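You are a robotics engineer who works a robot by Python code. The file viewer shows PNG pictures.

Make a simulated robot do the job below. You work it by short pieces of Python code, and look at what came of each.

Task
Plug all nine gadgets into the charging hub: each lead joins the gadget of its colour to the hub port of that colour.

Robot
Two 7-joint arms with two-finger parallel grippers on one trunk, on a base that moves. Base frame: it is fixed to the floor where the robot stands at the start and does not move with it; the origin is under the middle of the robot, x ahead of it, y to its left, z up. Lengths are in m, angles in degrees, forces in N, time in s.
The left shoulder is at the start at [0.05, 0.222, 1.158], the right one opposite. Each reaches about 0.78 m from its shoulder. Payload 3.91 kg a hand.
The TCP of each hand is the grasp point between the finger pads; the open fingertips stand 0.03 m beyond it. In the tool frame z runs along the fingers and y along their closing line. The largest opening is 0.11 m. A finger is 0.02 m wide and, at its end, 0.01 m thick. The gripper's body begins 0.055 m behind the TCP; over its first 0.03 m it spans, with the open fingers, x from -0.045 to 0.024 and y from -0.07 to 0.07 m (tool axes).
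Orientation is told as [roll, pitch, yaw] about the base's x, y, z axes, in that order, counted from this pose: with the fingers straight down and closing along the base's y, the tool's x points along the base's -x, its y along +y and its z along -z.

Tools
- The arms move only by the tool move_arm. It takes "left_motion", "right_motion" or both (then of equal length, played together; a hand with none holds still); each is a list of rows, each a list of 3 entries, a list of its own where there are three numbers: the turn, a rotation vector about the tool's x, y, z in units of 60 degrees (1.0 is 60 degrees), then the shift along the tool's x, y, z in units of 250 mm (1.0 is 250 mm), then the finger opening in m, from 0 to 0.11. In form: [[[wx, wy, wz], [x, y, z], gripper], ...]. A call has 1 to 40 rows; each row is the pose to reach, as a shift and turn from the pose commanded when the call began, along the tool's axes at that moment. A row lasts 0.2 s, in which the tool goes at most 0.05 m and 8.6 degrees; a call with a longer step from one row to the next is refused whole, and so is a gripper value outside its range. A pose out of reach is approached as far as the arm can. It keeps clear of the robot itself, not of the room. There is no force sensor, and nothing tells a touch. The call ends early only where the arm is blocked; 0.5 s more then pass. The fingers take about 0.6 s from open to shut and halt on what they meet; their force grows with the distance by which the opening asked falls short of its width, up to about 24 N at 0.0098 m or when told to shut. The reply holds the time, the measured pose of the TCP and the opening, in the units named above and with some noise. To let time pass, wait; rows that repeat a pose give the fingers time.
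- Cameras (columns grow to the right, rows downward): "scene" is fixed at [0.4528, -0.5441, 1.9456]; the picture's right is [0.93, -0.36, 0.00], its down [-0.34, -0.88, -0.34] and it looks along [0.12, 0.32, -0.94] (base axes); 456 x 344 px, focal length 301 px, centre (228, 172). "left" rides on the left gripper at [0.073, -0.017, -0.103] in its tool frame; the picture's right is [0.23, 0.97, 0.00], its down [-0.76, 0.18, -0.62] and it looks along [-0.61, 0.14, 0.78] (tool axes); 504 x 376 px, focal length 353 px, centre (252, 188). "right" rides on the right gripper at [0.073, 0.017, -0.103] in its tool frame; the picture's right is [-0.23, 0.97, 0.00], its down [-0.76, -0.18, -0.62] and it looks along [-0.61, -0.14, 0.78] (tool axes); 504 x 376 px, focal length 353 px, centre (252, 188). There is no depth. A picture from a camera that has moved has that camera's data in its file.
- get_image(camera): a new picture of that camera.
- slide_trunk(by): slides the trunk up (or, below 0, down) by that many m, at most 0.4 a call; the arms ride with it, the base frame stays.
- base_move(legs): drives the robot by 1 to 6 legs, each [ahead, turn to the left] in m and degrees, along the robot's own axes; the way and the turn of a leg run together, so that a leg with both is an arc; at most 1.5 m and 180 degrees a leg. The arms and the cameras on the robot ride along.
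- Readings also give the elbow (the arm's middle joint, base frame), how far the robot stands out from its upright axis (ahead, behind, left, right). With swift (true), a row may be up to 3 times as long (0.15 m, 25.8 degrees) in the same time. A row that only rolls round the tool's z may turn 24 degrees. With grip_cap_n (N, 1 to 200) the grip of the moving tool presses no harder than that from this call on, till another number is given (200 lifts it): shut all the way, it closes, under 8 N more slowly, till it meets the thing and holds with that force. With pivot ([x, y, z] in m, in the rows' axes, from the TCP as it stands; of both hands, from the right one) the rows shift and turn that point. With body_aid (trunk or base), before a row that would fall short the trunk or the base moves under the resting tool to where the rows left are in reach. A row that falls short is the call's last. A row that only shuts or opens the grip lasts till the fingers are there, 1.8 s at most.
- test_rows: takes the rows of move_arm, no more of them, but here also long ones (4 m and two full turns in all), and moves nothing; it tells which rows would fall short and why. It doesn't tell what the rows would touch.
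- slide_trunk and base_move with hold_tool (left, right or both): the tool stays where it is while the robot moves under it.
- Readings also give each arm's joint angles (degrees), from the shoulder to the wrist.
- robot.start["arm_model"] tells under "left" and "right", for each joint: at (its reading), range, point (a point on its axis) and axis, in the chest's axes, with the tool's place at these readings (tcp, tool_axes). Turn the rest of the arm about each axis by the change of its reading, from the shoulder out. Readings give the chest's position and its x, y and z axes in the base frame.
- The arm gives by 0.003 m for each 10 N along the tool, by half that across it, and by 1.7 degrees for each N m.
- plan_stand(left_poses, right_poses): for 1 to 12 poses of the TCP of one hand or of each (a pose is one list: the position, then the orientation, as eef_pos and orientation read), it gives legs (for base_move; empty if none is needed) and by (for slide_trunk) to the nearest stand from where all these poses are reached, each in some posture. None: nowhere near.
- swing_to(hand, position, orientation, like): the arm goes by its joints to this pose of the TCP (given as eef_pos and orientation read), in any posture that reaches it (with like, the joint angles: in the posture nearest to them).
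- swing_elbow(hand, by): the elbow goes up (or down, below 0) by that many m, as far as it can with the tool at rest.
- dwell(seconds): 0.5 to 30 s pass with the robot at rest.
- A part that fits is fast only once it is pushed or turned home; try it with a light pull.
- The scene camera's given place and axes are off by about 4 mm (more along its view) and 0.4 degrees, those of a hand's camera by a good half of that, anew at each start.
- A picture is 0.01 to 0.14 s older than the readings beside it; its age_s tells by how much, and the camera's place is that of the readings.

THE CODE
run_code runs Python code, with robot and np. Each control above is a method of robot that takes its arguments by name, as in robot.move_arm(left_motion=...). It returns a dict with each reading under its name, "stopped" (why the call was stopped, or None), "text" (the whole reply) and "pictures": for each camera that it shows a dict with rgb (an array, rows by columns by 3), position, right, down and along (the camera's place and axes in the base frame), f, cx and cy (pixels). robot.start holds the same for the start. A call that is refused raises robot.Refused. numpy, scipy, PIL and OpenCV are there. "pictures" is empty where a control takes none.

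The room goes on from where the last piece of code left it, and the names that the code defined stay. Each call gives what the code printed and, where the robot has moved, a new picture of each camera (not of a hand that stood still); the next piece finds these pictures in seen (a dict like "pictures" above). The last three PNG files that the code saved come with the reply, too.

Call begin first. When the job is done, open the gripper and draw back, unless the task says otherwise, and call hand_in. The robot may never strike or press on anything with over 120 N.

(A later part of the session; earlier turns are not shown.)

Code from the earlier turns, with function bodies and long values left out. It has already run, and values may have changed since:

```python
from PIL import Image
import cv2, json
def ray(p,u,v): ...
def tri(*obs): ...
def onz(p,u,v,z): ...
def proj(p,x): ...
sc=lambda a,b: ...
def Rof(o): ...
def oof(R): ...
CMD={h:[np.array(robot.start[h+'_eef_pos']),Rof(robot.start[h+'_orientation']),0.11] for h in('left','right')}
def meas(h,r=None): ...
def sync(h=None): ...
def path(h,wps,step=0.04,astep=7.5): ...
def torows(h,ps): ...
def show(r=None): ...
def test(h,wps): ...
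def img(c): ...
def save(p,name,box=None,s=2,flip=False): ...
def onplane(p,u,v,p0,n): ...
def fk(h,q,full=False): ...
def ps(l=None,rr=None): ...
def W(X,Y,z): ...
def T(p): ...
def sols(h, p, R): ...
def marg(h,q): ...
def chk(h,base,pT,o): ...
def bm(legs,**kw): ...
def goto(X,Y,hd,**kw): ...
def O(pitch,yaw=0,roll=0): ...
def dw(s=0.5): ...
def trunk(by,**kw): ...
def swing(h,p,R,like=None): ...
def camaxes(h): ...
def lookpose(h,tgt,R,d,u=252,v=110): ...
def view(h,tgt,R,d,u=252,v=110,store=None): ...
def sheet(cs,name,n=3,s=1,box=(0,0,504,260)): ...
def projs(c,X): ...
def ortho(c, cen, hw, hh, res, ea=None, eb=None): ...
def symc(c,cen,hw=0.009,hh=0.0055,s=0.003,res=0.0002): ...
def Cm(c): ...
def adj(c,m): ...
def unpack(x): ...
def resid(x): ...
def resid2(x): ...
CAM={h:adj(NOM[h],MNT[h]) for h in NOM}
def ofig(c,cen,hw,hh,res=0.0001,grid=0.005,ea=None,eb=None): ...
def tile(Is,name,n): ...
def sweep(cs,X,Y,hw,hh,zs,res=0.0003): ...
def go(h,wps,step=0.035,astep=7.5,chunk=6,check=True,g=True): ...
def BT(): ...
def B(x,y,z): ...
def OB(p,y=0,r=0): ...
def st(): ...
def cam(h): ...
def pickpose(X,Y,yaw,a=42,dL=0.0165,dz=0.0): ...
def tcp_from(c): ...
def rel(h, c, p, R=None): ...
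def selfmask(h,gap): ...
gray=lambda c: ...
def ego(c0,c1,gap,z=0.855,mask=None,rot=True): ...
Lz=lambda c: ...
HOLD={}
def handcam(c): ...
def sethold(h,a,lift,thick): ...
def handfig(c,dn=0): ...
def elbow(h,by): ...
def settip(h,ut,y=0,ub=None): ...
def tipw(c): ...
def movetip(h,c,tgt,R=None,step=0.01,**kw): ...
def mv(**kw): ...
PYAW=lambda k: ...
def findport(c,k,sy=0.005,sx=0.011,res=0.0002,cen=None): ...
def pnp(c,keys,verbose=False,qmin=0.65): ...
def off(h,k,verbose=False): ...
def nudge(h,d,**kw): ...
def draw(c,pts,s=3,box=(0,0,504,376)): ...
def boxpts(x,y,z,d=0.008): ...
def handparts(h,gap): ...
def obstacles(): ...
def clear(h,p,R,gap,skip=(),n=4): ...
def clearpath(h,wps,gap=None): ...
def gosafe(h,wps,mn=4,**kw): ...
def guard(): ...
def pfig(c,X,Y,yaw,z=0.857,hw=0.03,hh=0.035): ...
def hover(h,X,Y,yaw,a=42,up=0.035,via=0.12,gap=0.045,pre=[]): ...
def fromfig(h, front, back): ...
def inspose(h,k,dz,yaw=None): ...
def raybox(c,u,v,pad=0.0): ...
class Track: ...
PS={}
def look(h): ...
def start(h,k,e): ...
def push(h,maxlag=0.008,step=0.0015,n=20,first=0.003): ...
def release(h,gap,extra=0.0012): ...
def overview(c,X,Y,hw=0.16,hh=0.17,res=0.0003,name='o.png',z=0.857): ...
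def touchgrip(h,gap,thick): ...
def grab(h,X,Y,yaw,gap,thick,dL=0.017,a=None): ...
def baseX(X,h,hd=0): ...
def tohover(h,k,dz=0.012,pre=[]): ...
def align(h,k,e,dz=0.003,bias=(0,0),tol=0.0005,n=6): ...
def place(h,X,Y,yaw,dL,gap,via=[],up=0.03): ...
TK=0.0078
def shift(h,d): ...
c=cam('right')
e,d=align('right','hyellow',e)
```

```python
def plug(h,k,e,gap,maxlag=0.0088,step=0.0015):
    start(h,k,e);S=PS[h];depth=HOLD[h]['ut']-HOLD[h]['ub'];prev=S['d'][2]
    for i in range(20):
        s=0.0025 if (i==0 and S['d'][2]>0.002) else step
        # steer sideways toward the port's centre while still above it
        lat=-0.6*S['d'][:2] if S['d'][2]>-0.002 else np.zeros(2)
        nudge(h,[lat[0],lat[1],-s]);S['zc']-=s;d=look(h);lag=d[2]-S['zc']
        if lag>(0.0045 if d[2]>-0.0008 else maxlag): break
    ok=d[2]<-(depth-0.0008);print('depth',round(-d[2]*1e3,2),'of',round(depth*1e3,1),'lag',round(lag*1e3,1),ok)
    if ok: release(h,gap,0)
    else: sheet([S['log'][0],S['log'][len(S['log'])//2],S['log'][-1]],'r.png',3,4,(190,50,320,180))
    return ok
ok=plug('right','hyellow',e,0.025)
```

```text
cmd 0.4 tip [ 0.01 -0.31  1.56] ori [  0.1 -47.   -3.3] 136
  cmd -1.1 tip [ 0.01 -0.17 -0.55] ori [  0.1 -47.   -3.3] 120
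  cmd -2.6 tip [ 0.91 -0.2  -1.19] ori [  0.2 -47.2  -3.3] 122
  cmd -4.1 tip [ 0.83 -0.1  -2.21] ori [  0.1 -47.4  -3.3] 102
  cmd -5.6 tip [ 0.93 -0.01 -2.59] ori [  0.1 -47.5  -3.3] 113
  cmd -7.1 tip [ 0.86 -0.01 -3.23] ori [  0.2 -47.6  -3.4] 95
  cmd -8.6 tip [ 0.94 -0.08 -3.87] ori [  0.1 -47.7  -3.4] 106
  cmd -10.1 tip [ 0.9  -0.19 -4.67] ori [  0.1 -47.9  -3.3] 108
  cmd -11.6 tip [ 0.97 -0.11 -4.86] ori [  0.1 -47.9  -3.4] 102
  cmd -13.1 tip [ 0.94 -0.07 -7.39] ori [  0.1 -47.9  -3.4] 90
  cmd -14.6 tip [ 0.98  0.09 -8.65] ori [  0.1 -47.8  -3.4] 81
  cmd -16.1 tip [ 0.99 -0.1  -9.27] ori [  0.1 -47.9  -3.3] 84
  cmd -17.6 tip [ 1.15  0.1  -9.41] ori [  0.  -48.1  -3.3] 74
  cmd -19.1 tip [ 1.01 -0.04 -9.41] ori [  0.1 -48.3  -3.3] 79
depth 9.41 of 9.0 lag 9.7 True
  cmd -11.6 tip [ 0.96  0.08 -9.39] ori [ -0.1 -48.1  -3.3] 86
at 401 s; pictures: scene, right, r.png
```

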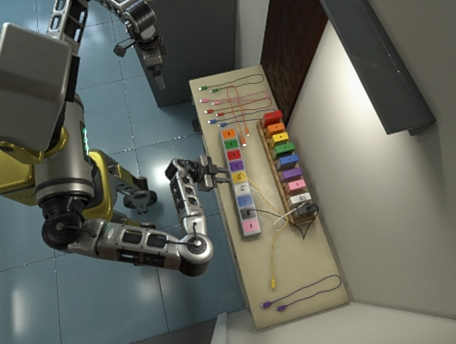

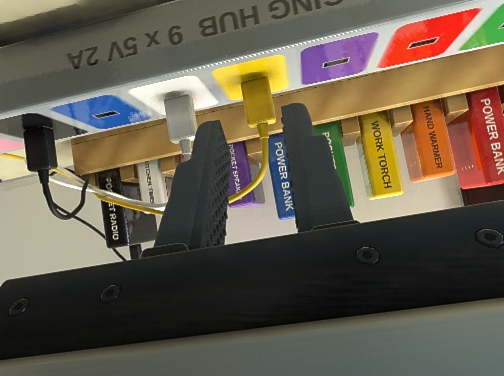

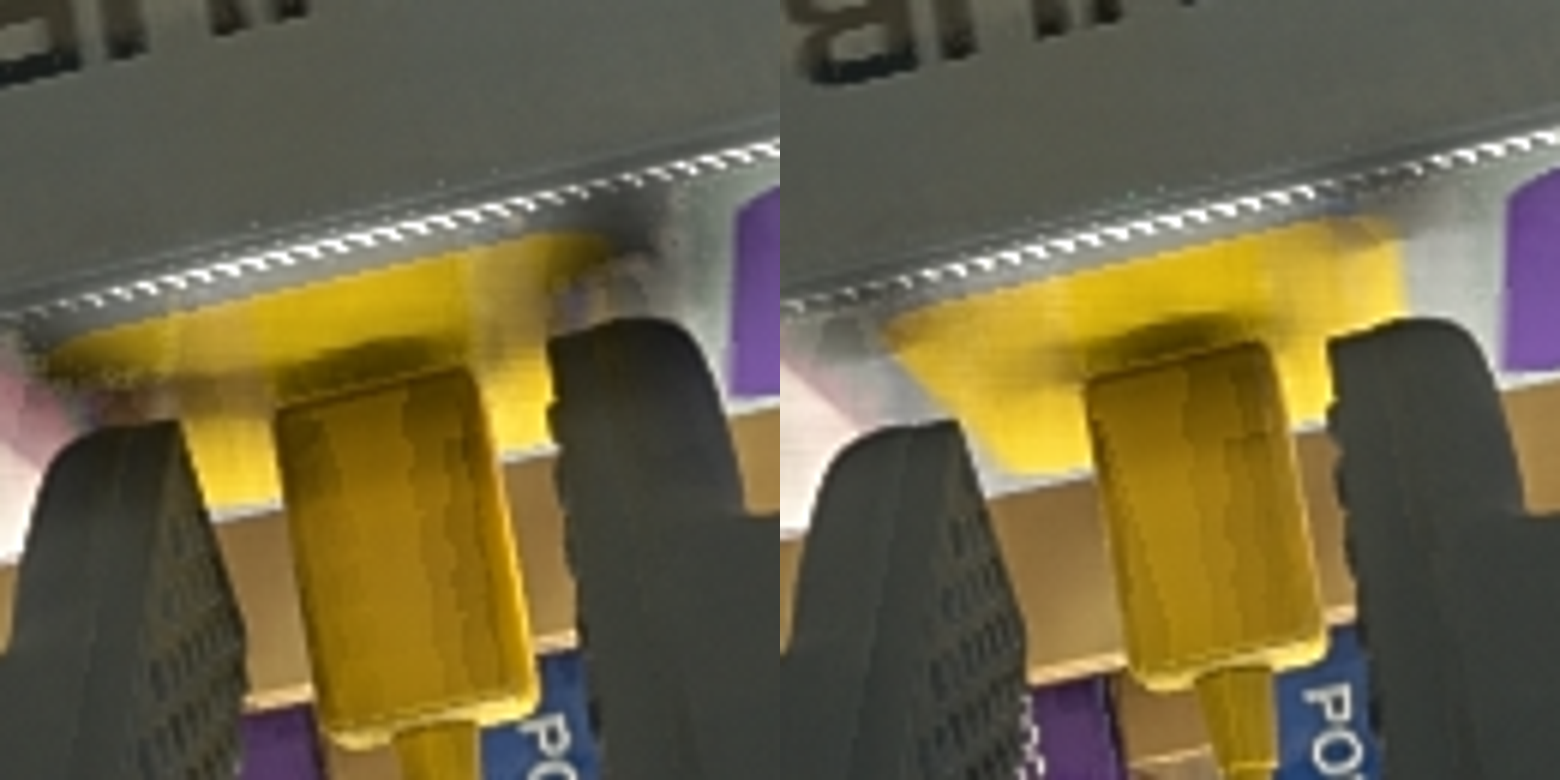

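```python
gosafe('right',[(W(0.59,-0.17,1.04),O(-35)),(W(0.60,-0.36,1.08),O(0))])
baseX(0.268,'right')
gosafe('right',[(W(0.66,-0.48,1.08),O(15,10),0.11)]);dw();c=cam('right');overview(c,0.70,-0.52);st()
```

```text
left [0.601  0.1768 1.1692] [-0.3  0.2 -0.4] 0.11 [119.4, 64.7, -96.3, 124.6, -67.8, 99.4, -118.9] elb [0.4497 0.4208 1.3079]
right [ 0.659  -0.4804  1.0768] [ 0.1 15.   9.9] 0.1103 [101.5, 70.7, -99.9, 93.3, 97.1, -105.5, 12.7] elb [ 0.435  -0.5635  1.2543]
base [ 0.2684 -0.0627 -0.2   ] chest z 1.2354 t 409.4
at 409 s; pictures: scene, right, left, o.png
```

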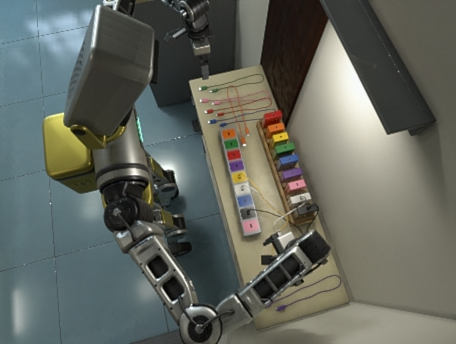

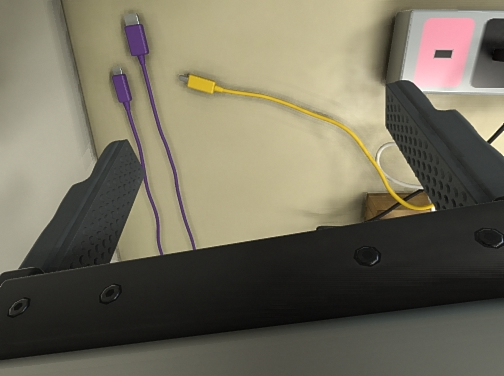

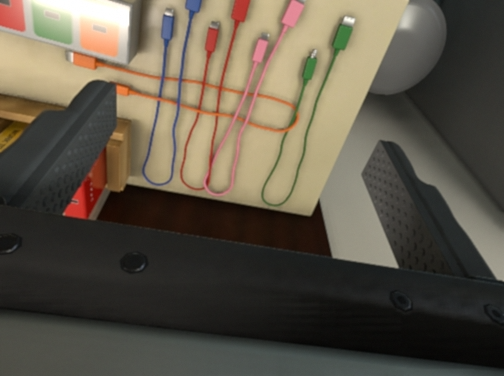

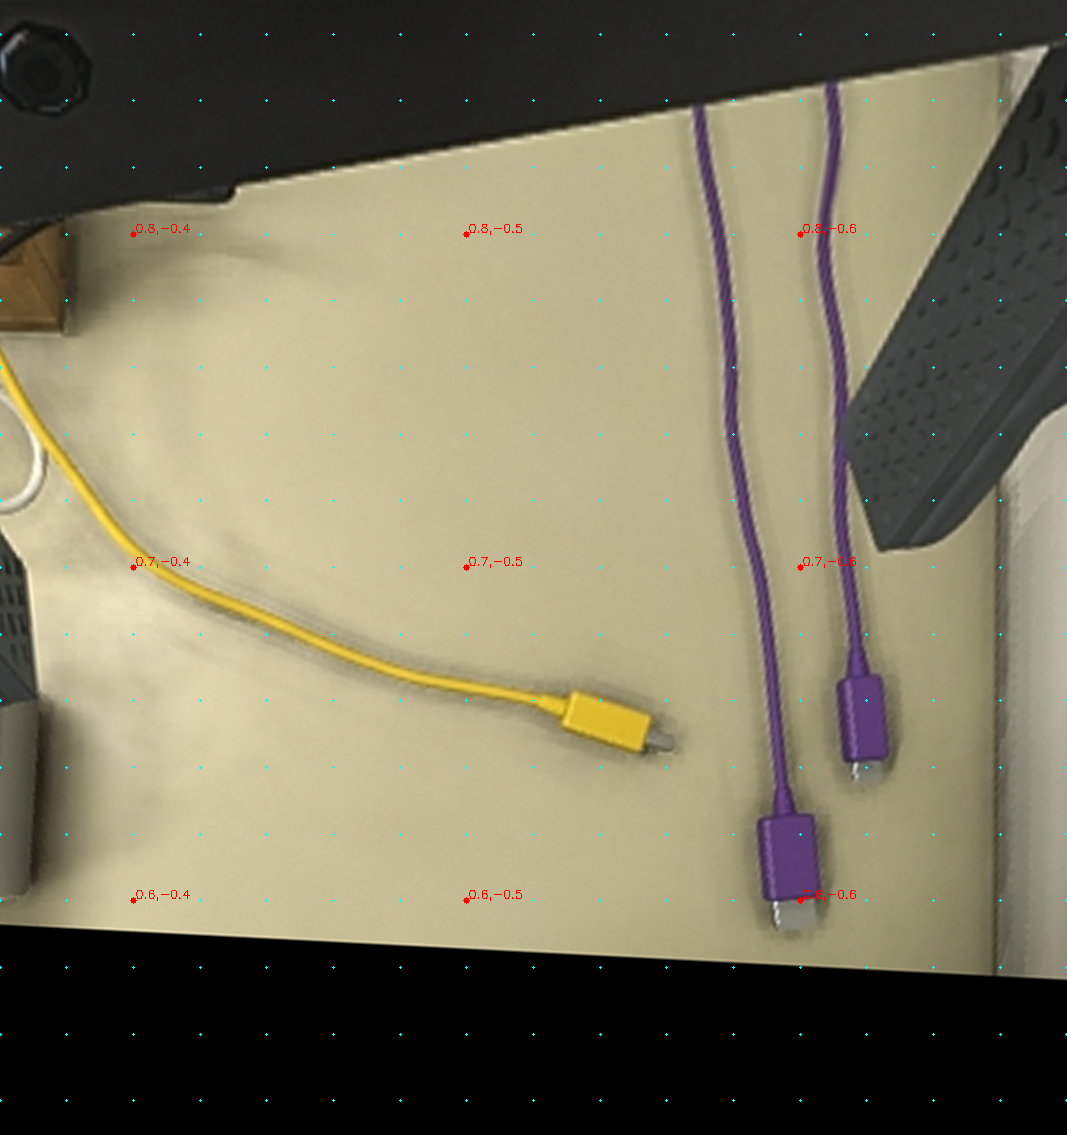

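```python
hover('right',0.650,-0.554,73)
```

```text
grasp clearance [(38.4, 'box', 'table'), (53.2, 'rail', 'table'), (56.9, 'box', 'hub'), (58.4, 'flange', 'gblack')]
left [0.601  0.1767 1.1692] [-0.3  0.2 -0.4] 0.11 [119.8, 64.5, -96.0, 124.3, -67.3, 99.8, -118.9] elb [0.449  0.4171 1.3018]
right [ 0.6596 -0.5262  0.9141] [-0.  42.1 73.2] 0.0448 [87.4, 57.7, -121.4, 92.9, 62.8, -92.4, -29.9] elb [ 0.4923 -0.5293  1.2141]
base [ 0.2684 -0.0627 -0.2   ] chest z 1.2327 t 414.1
at 414 s; pictures: scene, right, o.png
```

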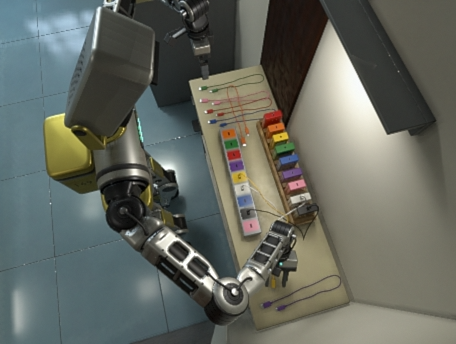

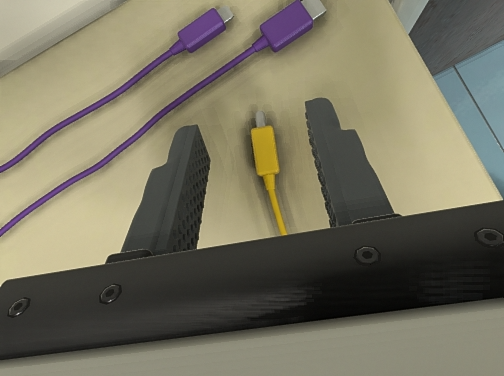

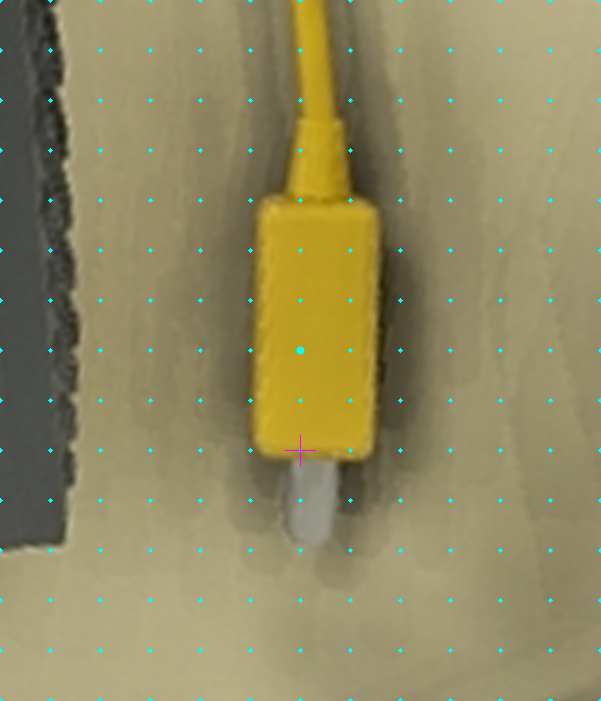

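```python
grab('right',*fromfig('right',(313,459),(320,200)),0.021,TK,dL=0.018)
```

```text
[ 0.651  -0.5552 71.4518] [(38.4, 'box', 'table'), (53.2, 'rail', 'table'), (54.6, 'flange', 'gblack'), (56.5, 'box', 'hub')]
descent [852.8 852.7 851.5 851.2 850.4 850.1 850.  850.6] 139
gap 0.0108 lift 0 a 42.04171602982266 ori [ 0.1526 42.0423 64.9456]
gap 0.0108
at 422 s; pictures: scene, right, o.png
```

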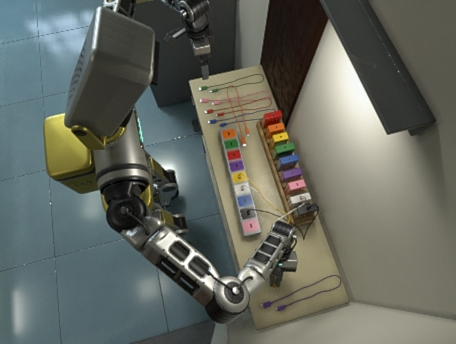

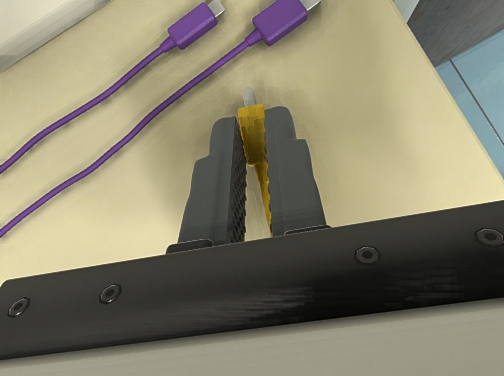

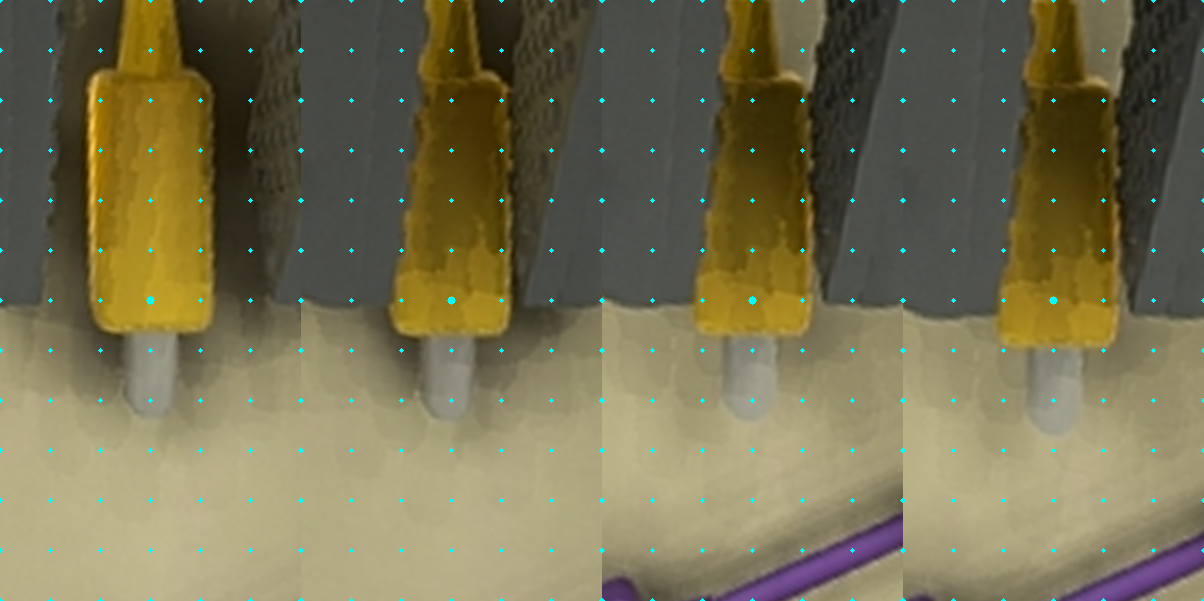

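```python
settip('right',0.0280,-0.0001,0.0185)
e=tohover('right','gyellow',pre=[(W(0.66,-0.50,1.02),O(30,60)),(W(0.68,-0.33,1.08),O(0,20)),(W(0.68,-0.12,1.08),O(-20,0)),(W(0.74,-0.07,1.07),O(-44,0))])
e,d=align('right','gyellow',e)
save(e,'r.png',(20,0,500,200),3,True)
```

```text
seated clearance [(4.7, 'fing', 'gyellow'), (12.3, 'fing', 'ggreen'), (19.1, 'fing', 'gorange'), (50.2, 'fing', 'wall')]
gred [-1.3 -0.9  0. ] 0.83
gorange [-1.1 -0.5  0. ] 0.9
gyellow [-1.3 -0.2  0. ] 0.78
ggreen [-1.3  0.3  0. ] 0.9
gblue [-1.3  0.5  0. ] 0.7
  tip [ 2.2   0.65 10.47] ori [ -0.2 -48.1  -0.4] [('gred', 0.03), ('gorange', 0.02), ('gyellow', 0.04), ('ggreen', 0.11), ('gblue', 0.07)]
left [0.6019 0.1764 1.1694] [-0.3  0.2 -0.4] 0.11 [119.9, 64.4, -95.9, 124.1, -67.1, 100.0, -119.0] elb [0.4484 0.4183 1.3041]
right [ 0.8005 -0.0694  1.0194] [ -0.1 -48.1  -0.5] 0.0108 [93.9, 12.8, -110.3, 98.3, 40.4, -73.4, 101.8] elb [ 0.6142 -0.3353  1.2416]
base [ 0.2684 -0.0627 -0.2   ] chest z 1.23 t 430.8
  tip [-0.9   0.1   3.52] ori [ -0.2 -48.   -0.4] [('gred', 0.04), ('gorange', 0.06), ('ggreen', 0.25), ('gblue', 0.11)]
  tip [ 0.14 -0.1   3.69] ori [ -0.2 -48.   -0.4] [('gred', 0.06), ('gorange', 0.03), ('gyellow', 0.15), ('ggreen', 0.23), ('gblue', 0.09)]
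at 433 s; pictures: scene, right, o.png, r.png
```

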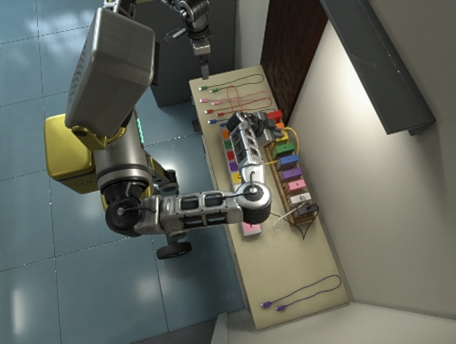

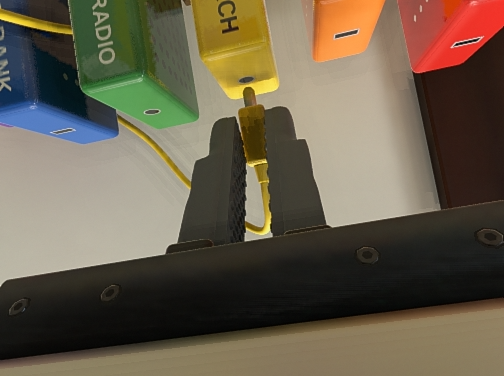

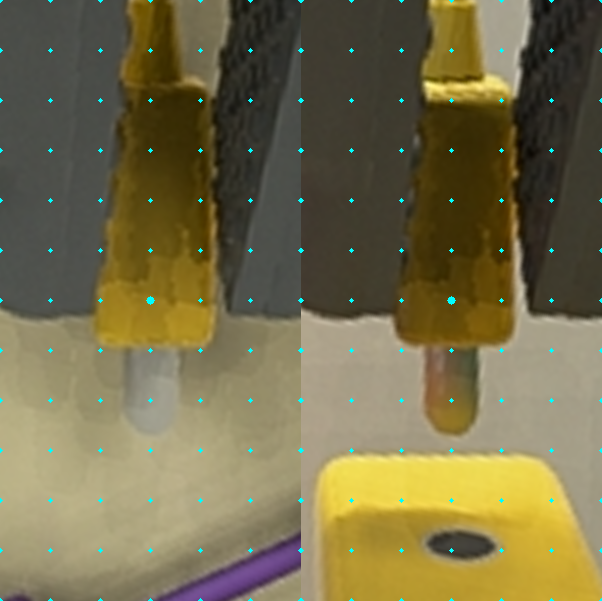

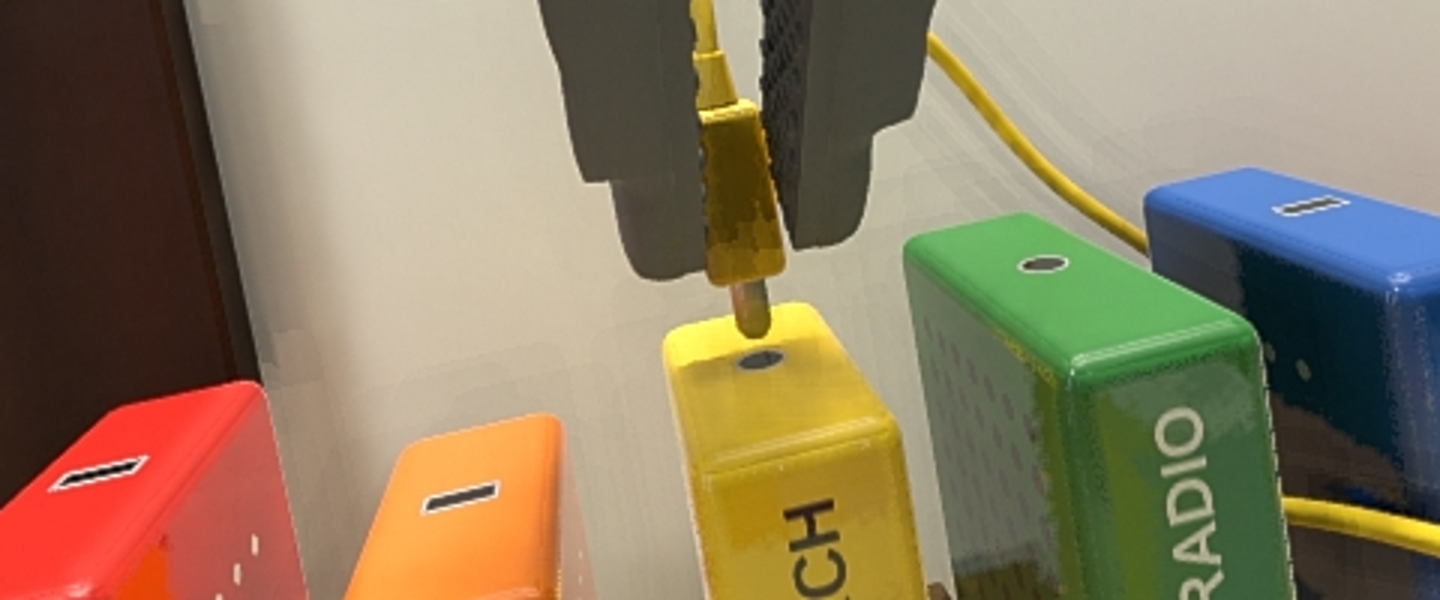

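```python
ok=plug('right','gyellow',e,0.021)
```

```text
cmd 1.2 tip [ 0.15 -0.35  1.  ] ori [ -0.2 -48.   -0.4] 84
  cmd -0.3 tip [-0.24  0.53 -0.51] ori [ -0.2 -48.   -0.2] 82
  cmd -1.8 tip [-0.26  0.26 -0.72] ori [  0.  -47.8   0.1] 94
  cmd -3.3 tip [-0.28  0.03 -2.02] ori [  0.1 -47.7  -0.1] 59
  cmd -4.8 tip [-0.46  0.11 -2.51] ori [  0.  -47.9  -0.1] 81
  cmd -6.3 tip [-0.35  0.05 -3.16] ori [  0.1 -47.8  -0.1] 50
  cmd -7.8 tip [-0.32  0.11 -3.74] ori [  0.  -48.2  -0. ] 73
  cmd -9.3 tip [-0.29  0.12 -4.37] ori [ -0.  -48.4  -0. ] 62
  cmd -10.8 tip [-0.21  0.14 -7.33] ori [  0.1 -48.1  -0.1] 54
  cmd -12.3 tip [-0.33  0.16 -8.18] ori [ -0.  -48.2  -0. ] 61
  cmd -13.8 tip [-0.3   0.13 -8.9 ] ori [  0.1 -48.1  -0.1] 55
  cmd -15.3 tip [-0.27  0.18 -9.15] ori [  0.1 -48.3  -0.1] 58
  cmd -16.8 tip [-0.26  0.17 -9.17] ori [  0.  -48.6  -0.1] 55
  cmd -18.3 tip [-0.26  0.19 -9.14] ori [  0.  -48.6  -0.1] 59
depth 9.14 of 9.5 lag 9.2 True
  cmd -11.3 tip [-0.41 -0.28 -9.17] ori [  0.1 -48.1  -0.1] 57
at 444 s; pictures: scene, right, r.png
```

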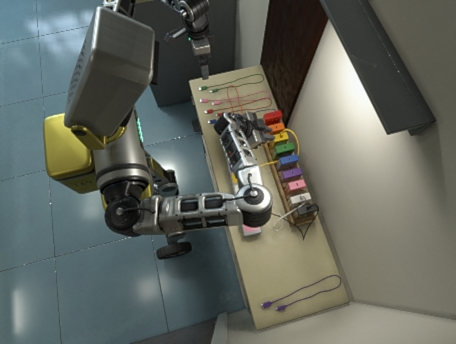

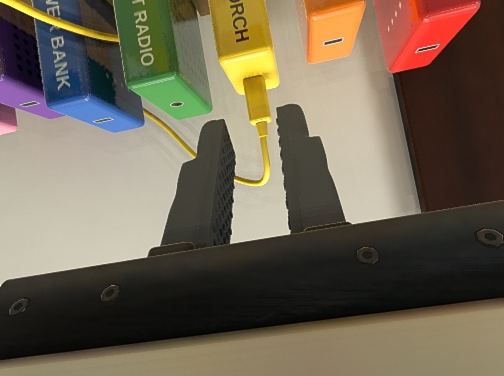

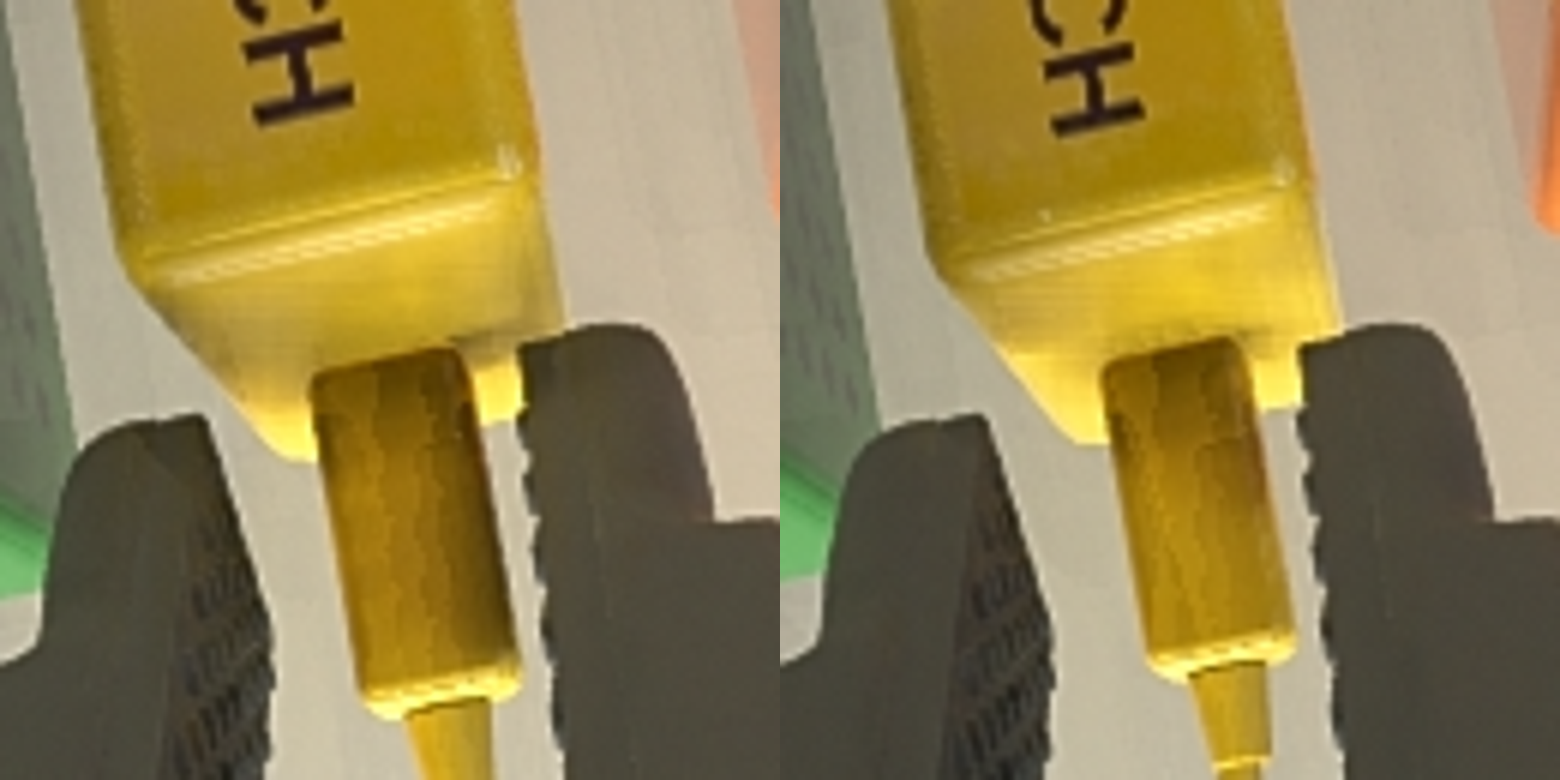

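```python
gosafe('right',[(W(0.72,-0.08,1.10),O(-35)),(W(0.68,-0.30,1.13),O(0,0)),(W(0.66,-0.48,1.08),O(25,10))])
hover('right',0.601,-0.598,14,gap=0.04)
```

```text
grasp clearance [(5.7, 'rail', 'side'), (38.4, 'box', 'table'), (39.1, 'fing', 'side'), (43.4, 'box', 'side')]
left [0.6027 0.1768 1.1696] [-0.3  0.2 -0.4] 0.11 [119.8, 64.5, -96.0, 124.2, -67.2, 99.9, -119.0] elb [0.449  0.4188 1.3014]
right [ 0.6291 -0.5902  0.9137] [-0.2 42.1 14. ] 0.0399 [77.7, 55.1, -109.7, 53.0, 90.6, -102.5, -16.5] elb [ 0.5    -0.5209  1.1852]
base [ 0.2684 -0.0627 -0.2   ] chest z 1.2311 t 451.6
at 452 s; pictures: scene, right, o.png
```

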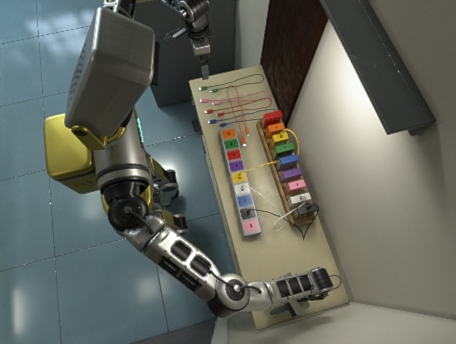

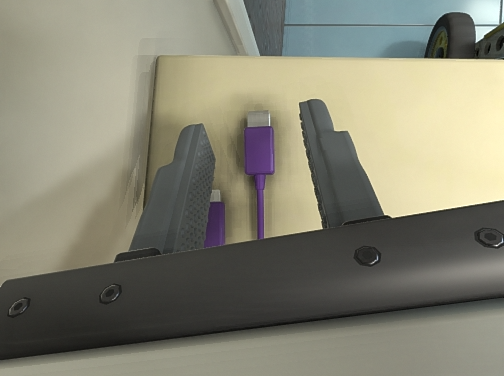

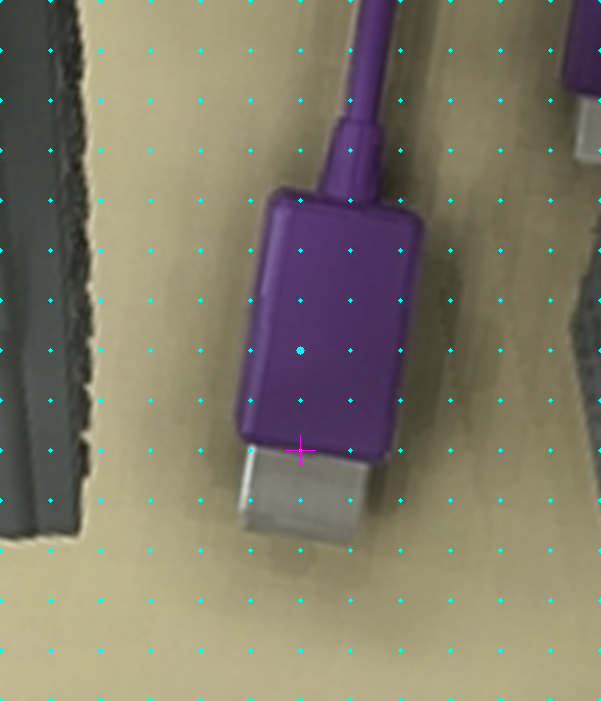

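```python
X,Y,_=fromfig('right',(315,453),(347,200));grab('right',X,Y,14,0.028,TK,dL=0.0175)
```

```text
[ 0.6011 -0.5995 14.    ] [(4.4, 'rail', 'side'), (35.9, 'fing', 'side'), (38.4, 'box', 'table'), (42.2, 'box', 'side')]
descent [855.4 855.7 853.9 853.7 852.2 851.8 850.5 850.8 850.7] 15
gap 0.015 lift 0.0019654195949725395 a 41.931516087067706 ori [-0.0521 41.9335  7.6043]
gap 0.015
at 461 s; pictures: scene, right, o.png
```

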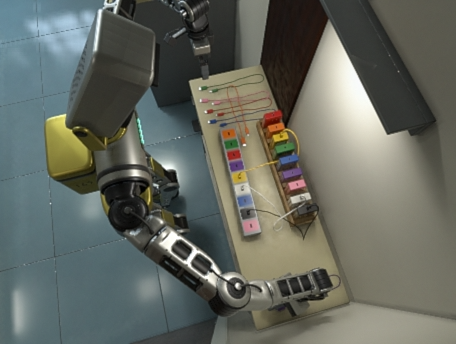

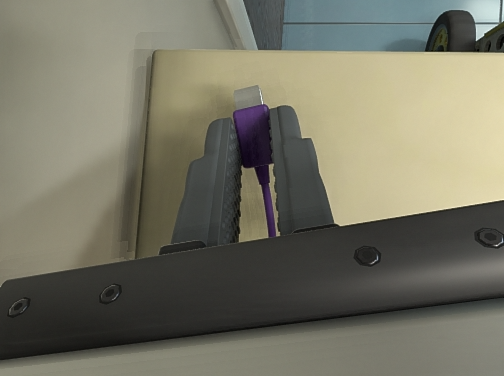

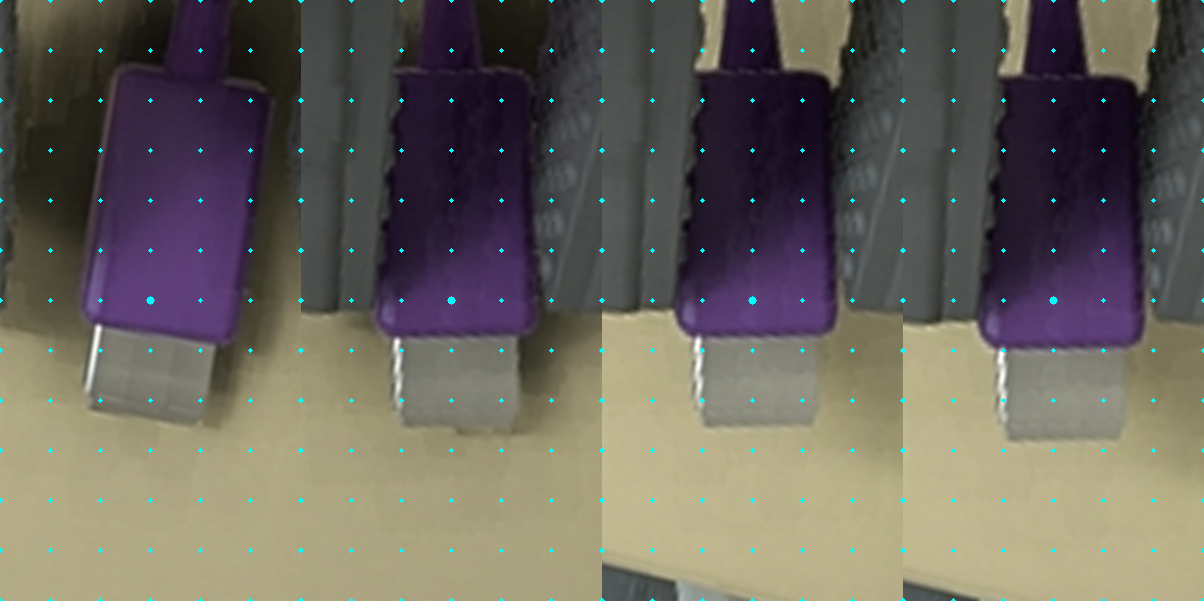

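```python
ref=HOLD['right']['ref'];oldH=dict(HOLD['right'])
def reray(h,old,u,y):
    # carry a point read in the old figure plane over to the new mid-plane along the camera ray
    X=old['o']+old['u']*u+np.array([0,y,0]);o=CAM[h]['position'];H=HOLD[h];X=o+(X-o)*((H['o']-o)@H['n'])/((X-o)@H['n']);return (X-H['o'])@H['u'],X[1]
sethold('right',41.93,0.0008,TK);HOLD['right']['ref']=ref
ut,y=reray('right',oldH,0.0283,-0.001);print(ut,y);settip('right',ut,y,ut-0.0091)
gosafe('right',[(W(0.63,-0.55,1.0),O(30,12)),(W(0.65,-0.34,1.05),O(0,0))])
baseX(0.13,'right')
e=tohover('right','hpurple',pre=[(W(0.64,-0.14,1.04),O(-30,-3))])
e,d=align('right','hpurple',e)
save(e,'r.png',(60,0,480,200),3.5,True)
```

```text
0.02788408585216885 -0.000873892247295751
seated clearance [(4.6, 'fing', 'hub'), (14.1, 'fing', 'plughyellow'), (44.6, 'fing', 'table'), (57.7, 'fing', 'plughwhite')]
hgreen [0.2 0.8 0. ] 0.94
hred [0.1 0.6 0. ] 0.77
hpurple [0.  0.5 0. ] 0.88
  tip [ 0.    0.26 10.65] ori [  0.1 -47.9  -3.4] [('hgreen', 0.04), ('hred', 0.04), ('hpurple', 0.01)]
left [0.4626 0.1792 1.1691] [-0.2  0.3 -0. ] 0.11 [119.8, 64.5, -96.0, 124.3, -67.2, 99.9, -119.0] elb [0.311  0.4182 1.3054]
right [ 0.6231 -0.1061  0.9414] [  0.1 -48.   -3.5] 0.015 [80.8, 18.6, -111.8, 104.6, 25.3, -78.7, 108.6] elb [ 0.4639 -0.3647  1.1786]
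base [ 0.1316 -0.0622  0.    ] chest z 1.2316 t 470.9
  tip [-0.27  0.19  5.11] ori [ -0.1 -48.4  -3.2] [('hgreen', 0.01), ('hred', 0.04), ('hpurple', 0.03)]
  tip [-0.13 -0.19  3.7 ] ori [ -0.1 -48.4  -3.2] [('hgreen', 0.03), ('hred', 0.05), ('hpurple', 0.02)]
at 473 s; pictures: scene, right, left, o.png, r.png
```

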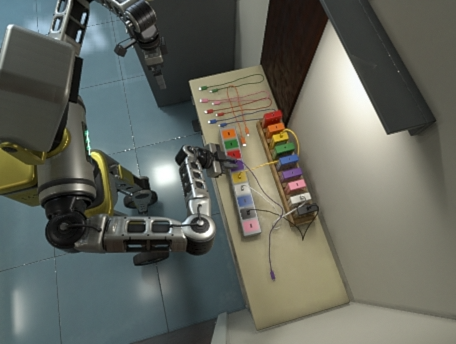

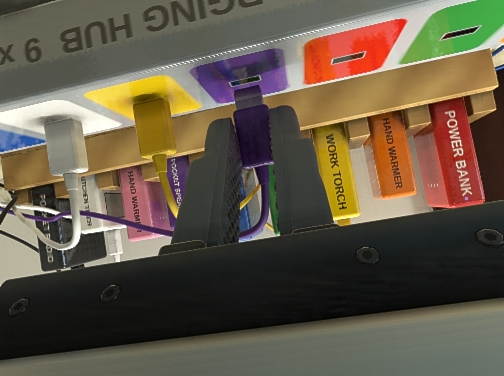

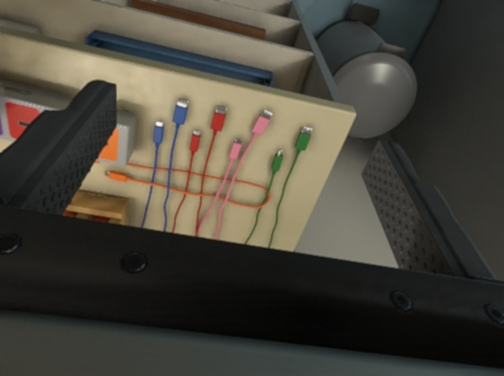

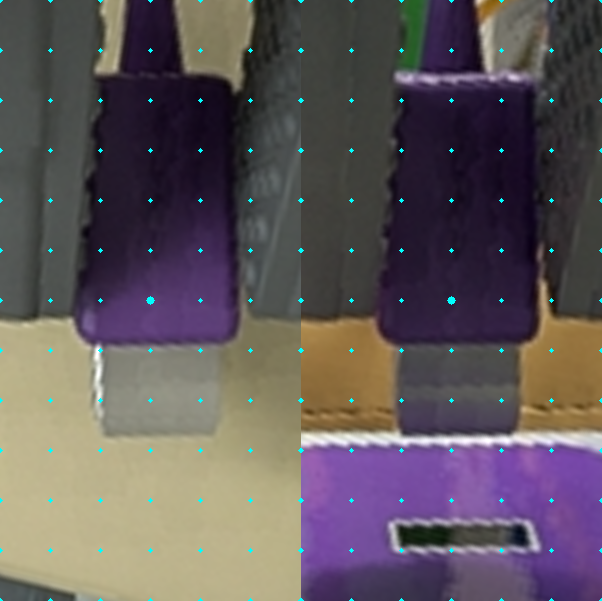

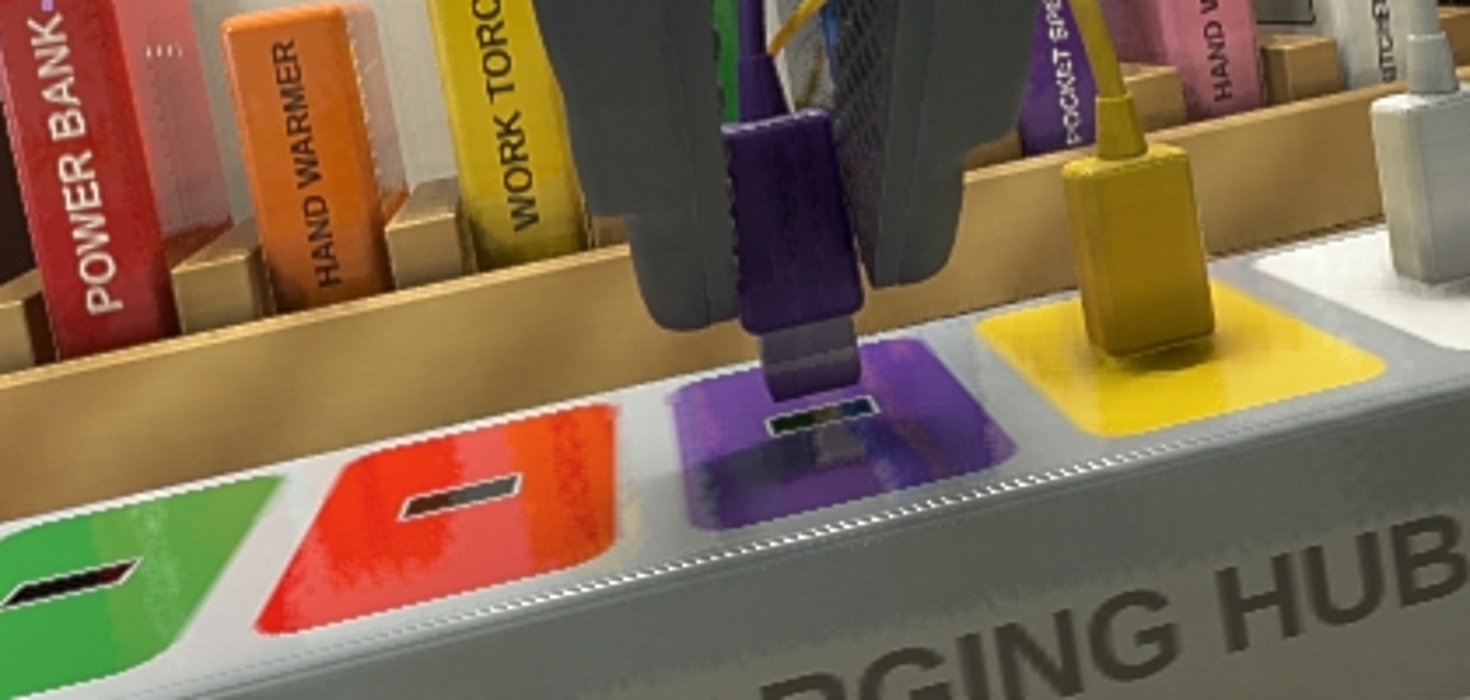

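```python
ok=plug('right','hpurple',e,0.025)
if ok:
    gosafe('right',[(W(0.59,-0.13,1.04),O(-35)),(W(0.60,-0.36,1.08),O(0))])
    baseX(0.268,'right')
    gosafe('right',[(W(0.66,-0.47,1.08),O(15,10),0.11)]);dw();c=cam('right');overview(c,0.70,-0.50,0.13,0.12)
```

```text
cmd 1.2 tip [ 1.04 -0.49  1.8 ] ori [ -0.2 -48.4  -3.2] 108
  cmd -0.3 tip [ 0.28 -0.27  0.79] ori [ -0.1 -48.4  -3.2] 105
  cmd -1.8 tip [-0.14 -0.13 -1.19] ori [ -0.1 -48.5  -3.3] 125
  cmd -3.3 tip [-0.17 -0.17 -1.22] ori [ -0.1 -48.5  -3.3] 125
  cmd -4.8 tip [ 0.11 -0.01 -1.43] ori [ -0.  -48.8  -3.4] 119
  cmd -6.3 tip [ 0.28  0.21 -1.33] ori [  0.  -49.   -3.5] 109
  cmd -7.8 tip [ 0.35  0.28 -1.35] ori [ -0.  -49.   -3.4] 99
  cmd -9.3 tip [ 0.63  0.52 -1.48] ori [ -0.1 -49.2  -3.5] 96
  cmd -10.8 tip [ 0.94  0.52 -1.57] ori [  0.2 -49.4  -3.6] 117
depth 1.57 of 9.1 lag 9.2 False
at 477 s; pictures: scene, right, r.png
```

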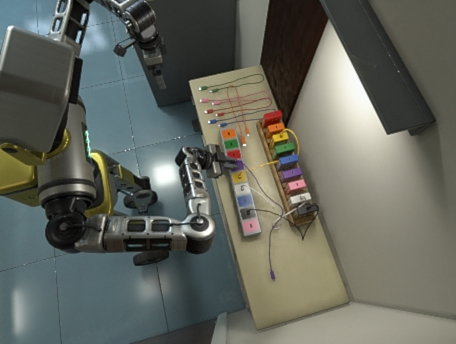

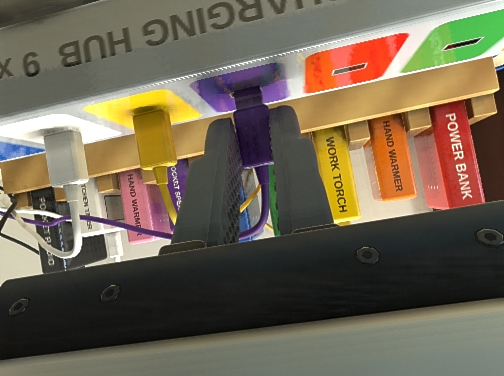

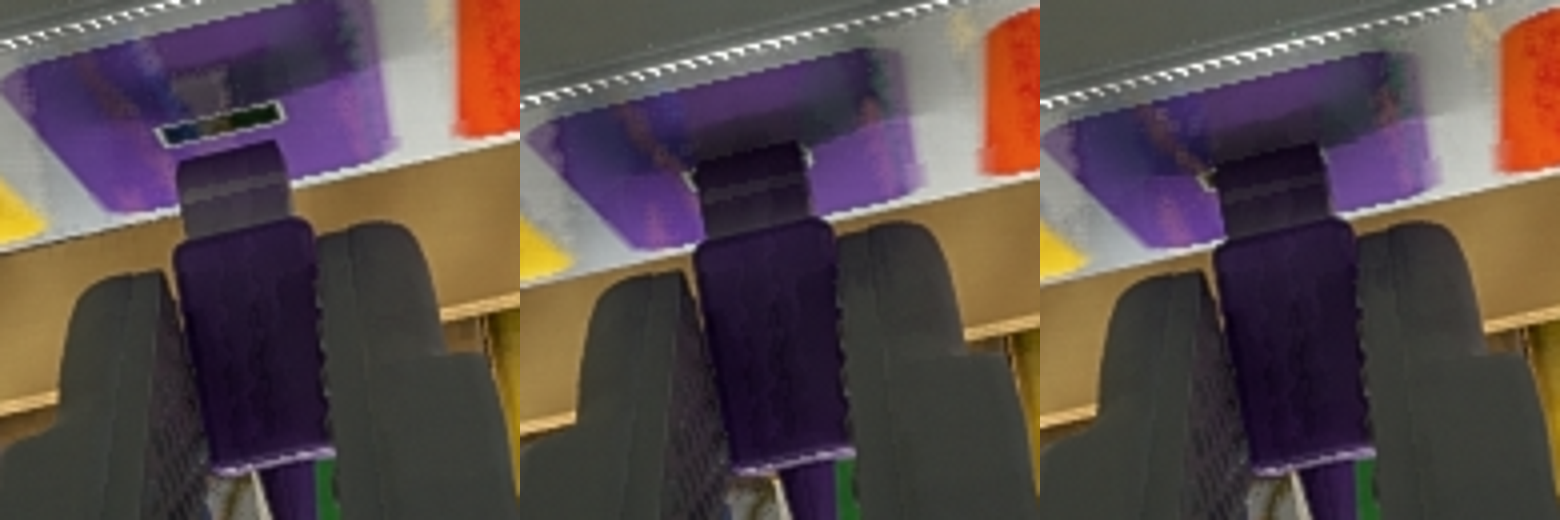

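```python
nudge('right',[0,0,0.012]);go('right',[(CMD['right'][0]+[0,0,0.05],)],step=0.015)
go('left',[(W(0.55,0.22,1.2),O(-15))])
r=swing('left',W(0.55,0.22,1.2),O(-15),[117,50,-96,105,94,-88,55]);st()
tp=tipw(cam('right'))+[0,0,0.015];print(T(tp))
R=O(-42,-82);p=lookpose('left',tp,R,0.235,252,110);print(T(p));print(test('left',[(p+[0,0.05,0.08],R),(p,R)]),clear('left',p,R,0.11))
```

```text
left [0.5497 0.2208 1.2016] [  0.  -14.9   0.1] 0.11 [118.6, 64.9, -93.2, 112.2, 98.8, -96.2, 47.8] elb [0.3112 0.4179 1.2988]
right [ 0.6205 -0.1062  0.9831] [ -0.1 -48.5  -3.3] 0.015 [86.2, 19.8, -109.8, 109.1, 30.4, -81.4, 107.2] elb [ 0.4672 -0.3695  1.205 ]
base [ 0.1316 -0.0622  0.    ] chest z 1.2286 t 487.2
[ 0.6477 -0.1082  0.9556]
[ 0.6276 -0.0173  1.0173]
every row is in reach [(97.2, 'fing', 'gred'), (98.7, 'fing', 'gorange'), (98.9, 'fing', 'hub'), (99.9, 'fing', 'gyellow')]
at 487 s; pictures: scene, right, left
```

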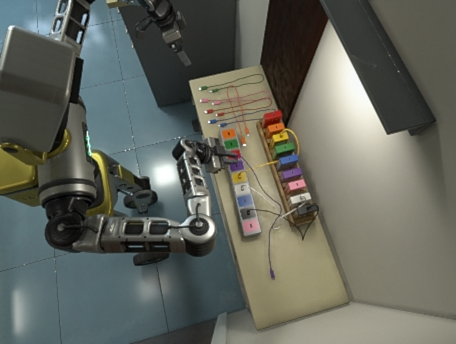

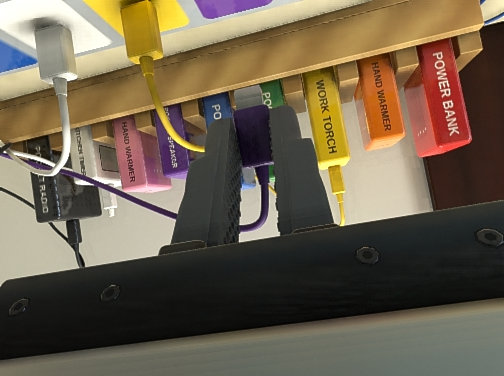

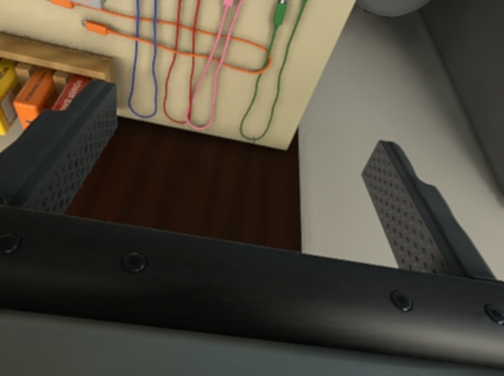

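```python
p=lookpose('left',tp,R,0.27,252,110)
go('left',[(p+[0,0.05,0.08],R),(p,R)]);dw();cs=cam('left');cr=cam('right')
def sidefig(cs,cr):
    p,R=tcp_from(cr);H=HOLD[cr['h']];cen=p+R@(H['o']+H['u']*0.015)
    s=1 if cr['h']=='right' else -1
    I=ofig(cs,cen,0.03,0.03,0.00008,0.005,R@H['n']*s,R@H['u'])
    def px(X):
        o=cs['position'];nn=R[:,1];X=o+(X-o)*((cen-o)@nn)/((X-o)@nn);return int(I.shape[1]//2+s*(X-cen)@(R@H['n'])/0.00008),int(I.shape[0]//2+(X-cen)@(R@H['u'])/0.00008)
    for x in(-.0096,.0096): cv2.circle(I,px(p+R@np.array([x,s*0.0085,0.0295])),4,(255,0,0),-1)
    cv2.circle(I,px(p+R@H['tip']),4,(255,0,255),-1);return I
Image.fromarray(sidefig(cs,cr)).save('o.png');save(cs,'l.png',(150,20,350,200),5,True)
```

```text
at 492 s; pictures: scene, left, o.png, l.png
```

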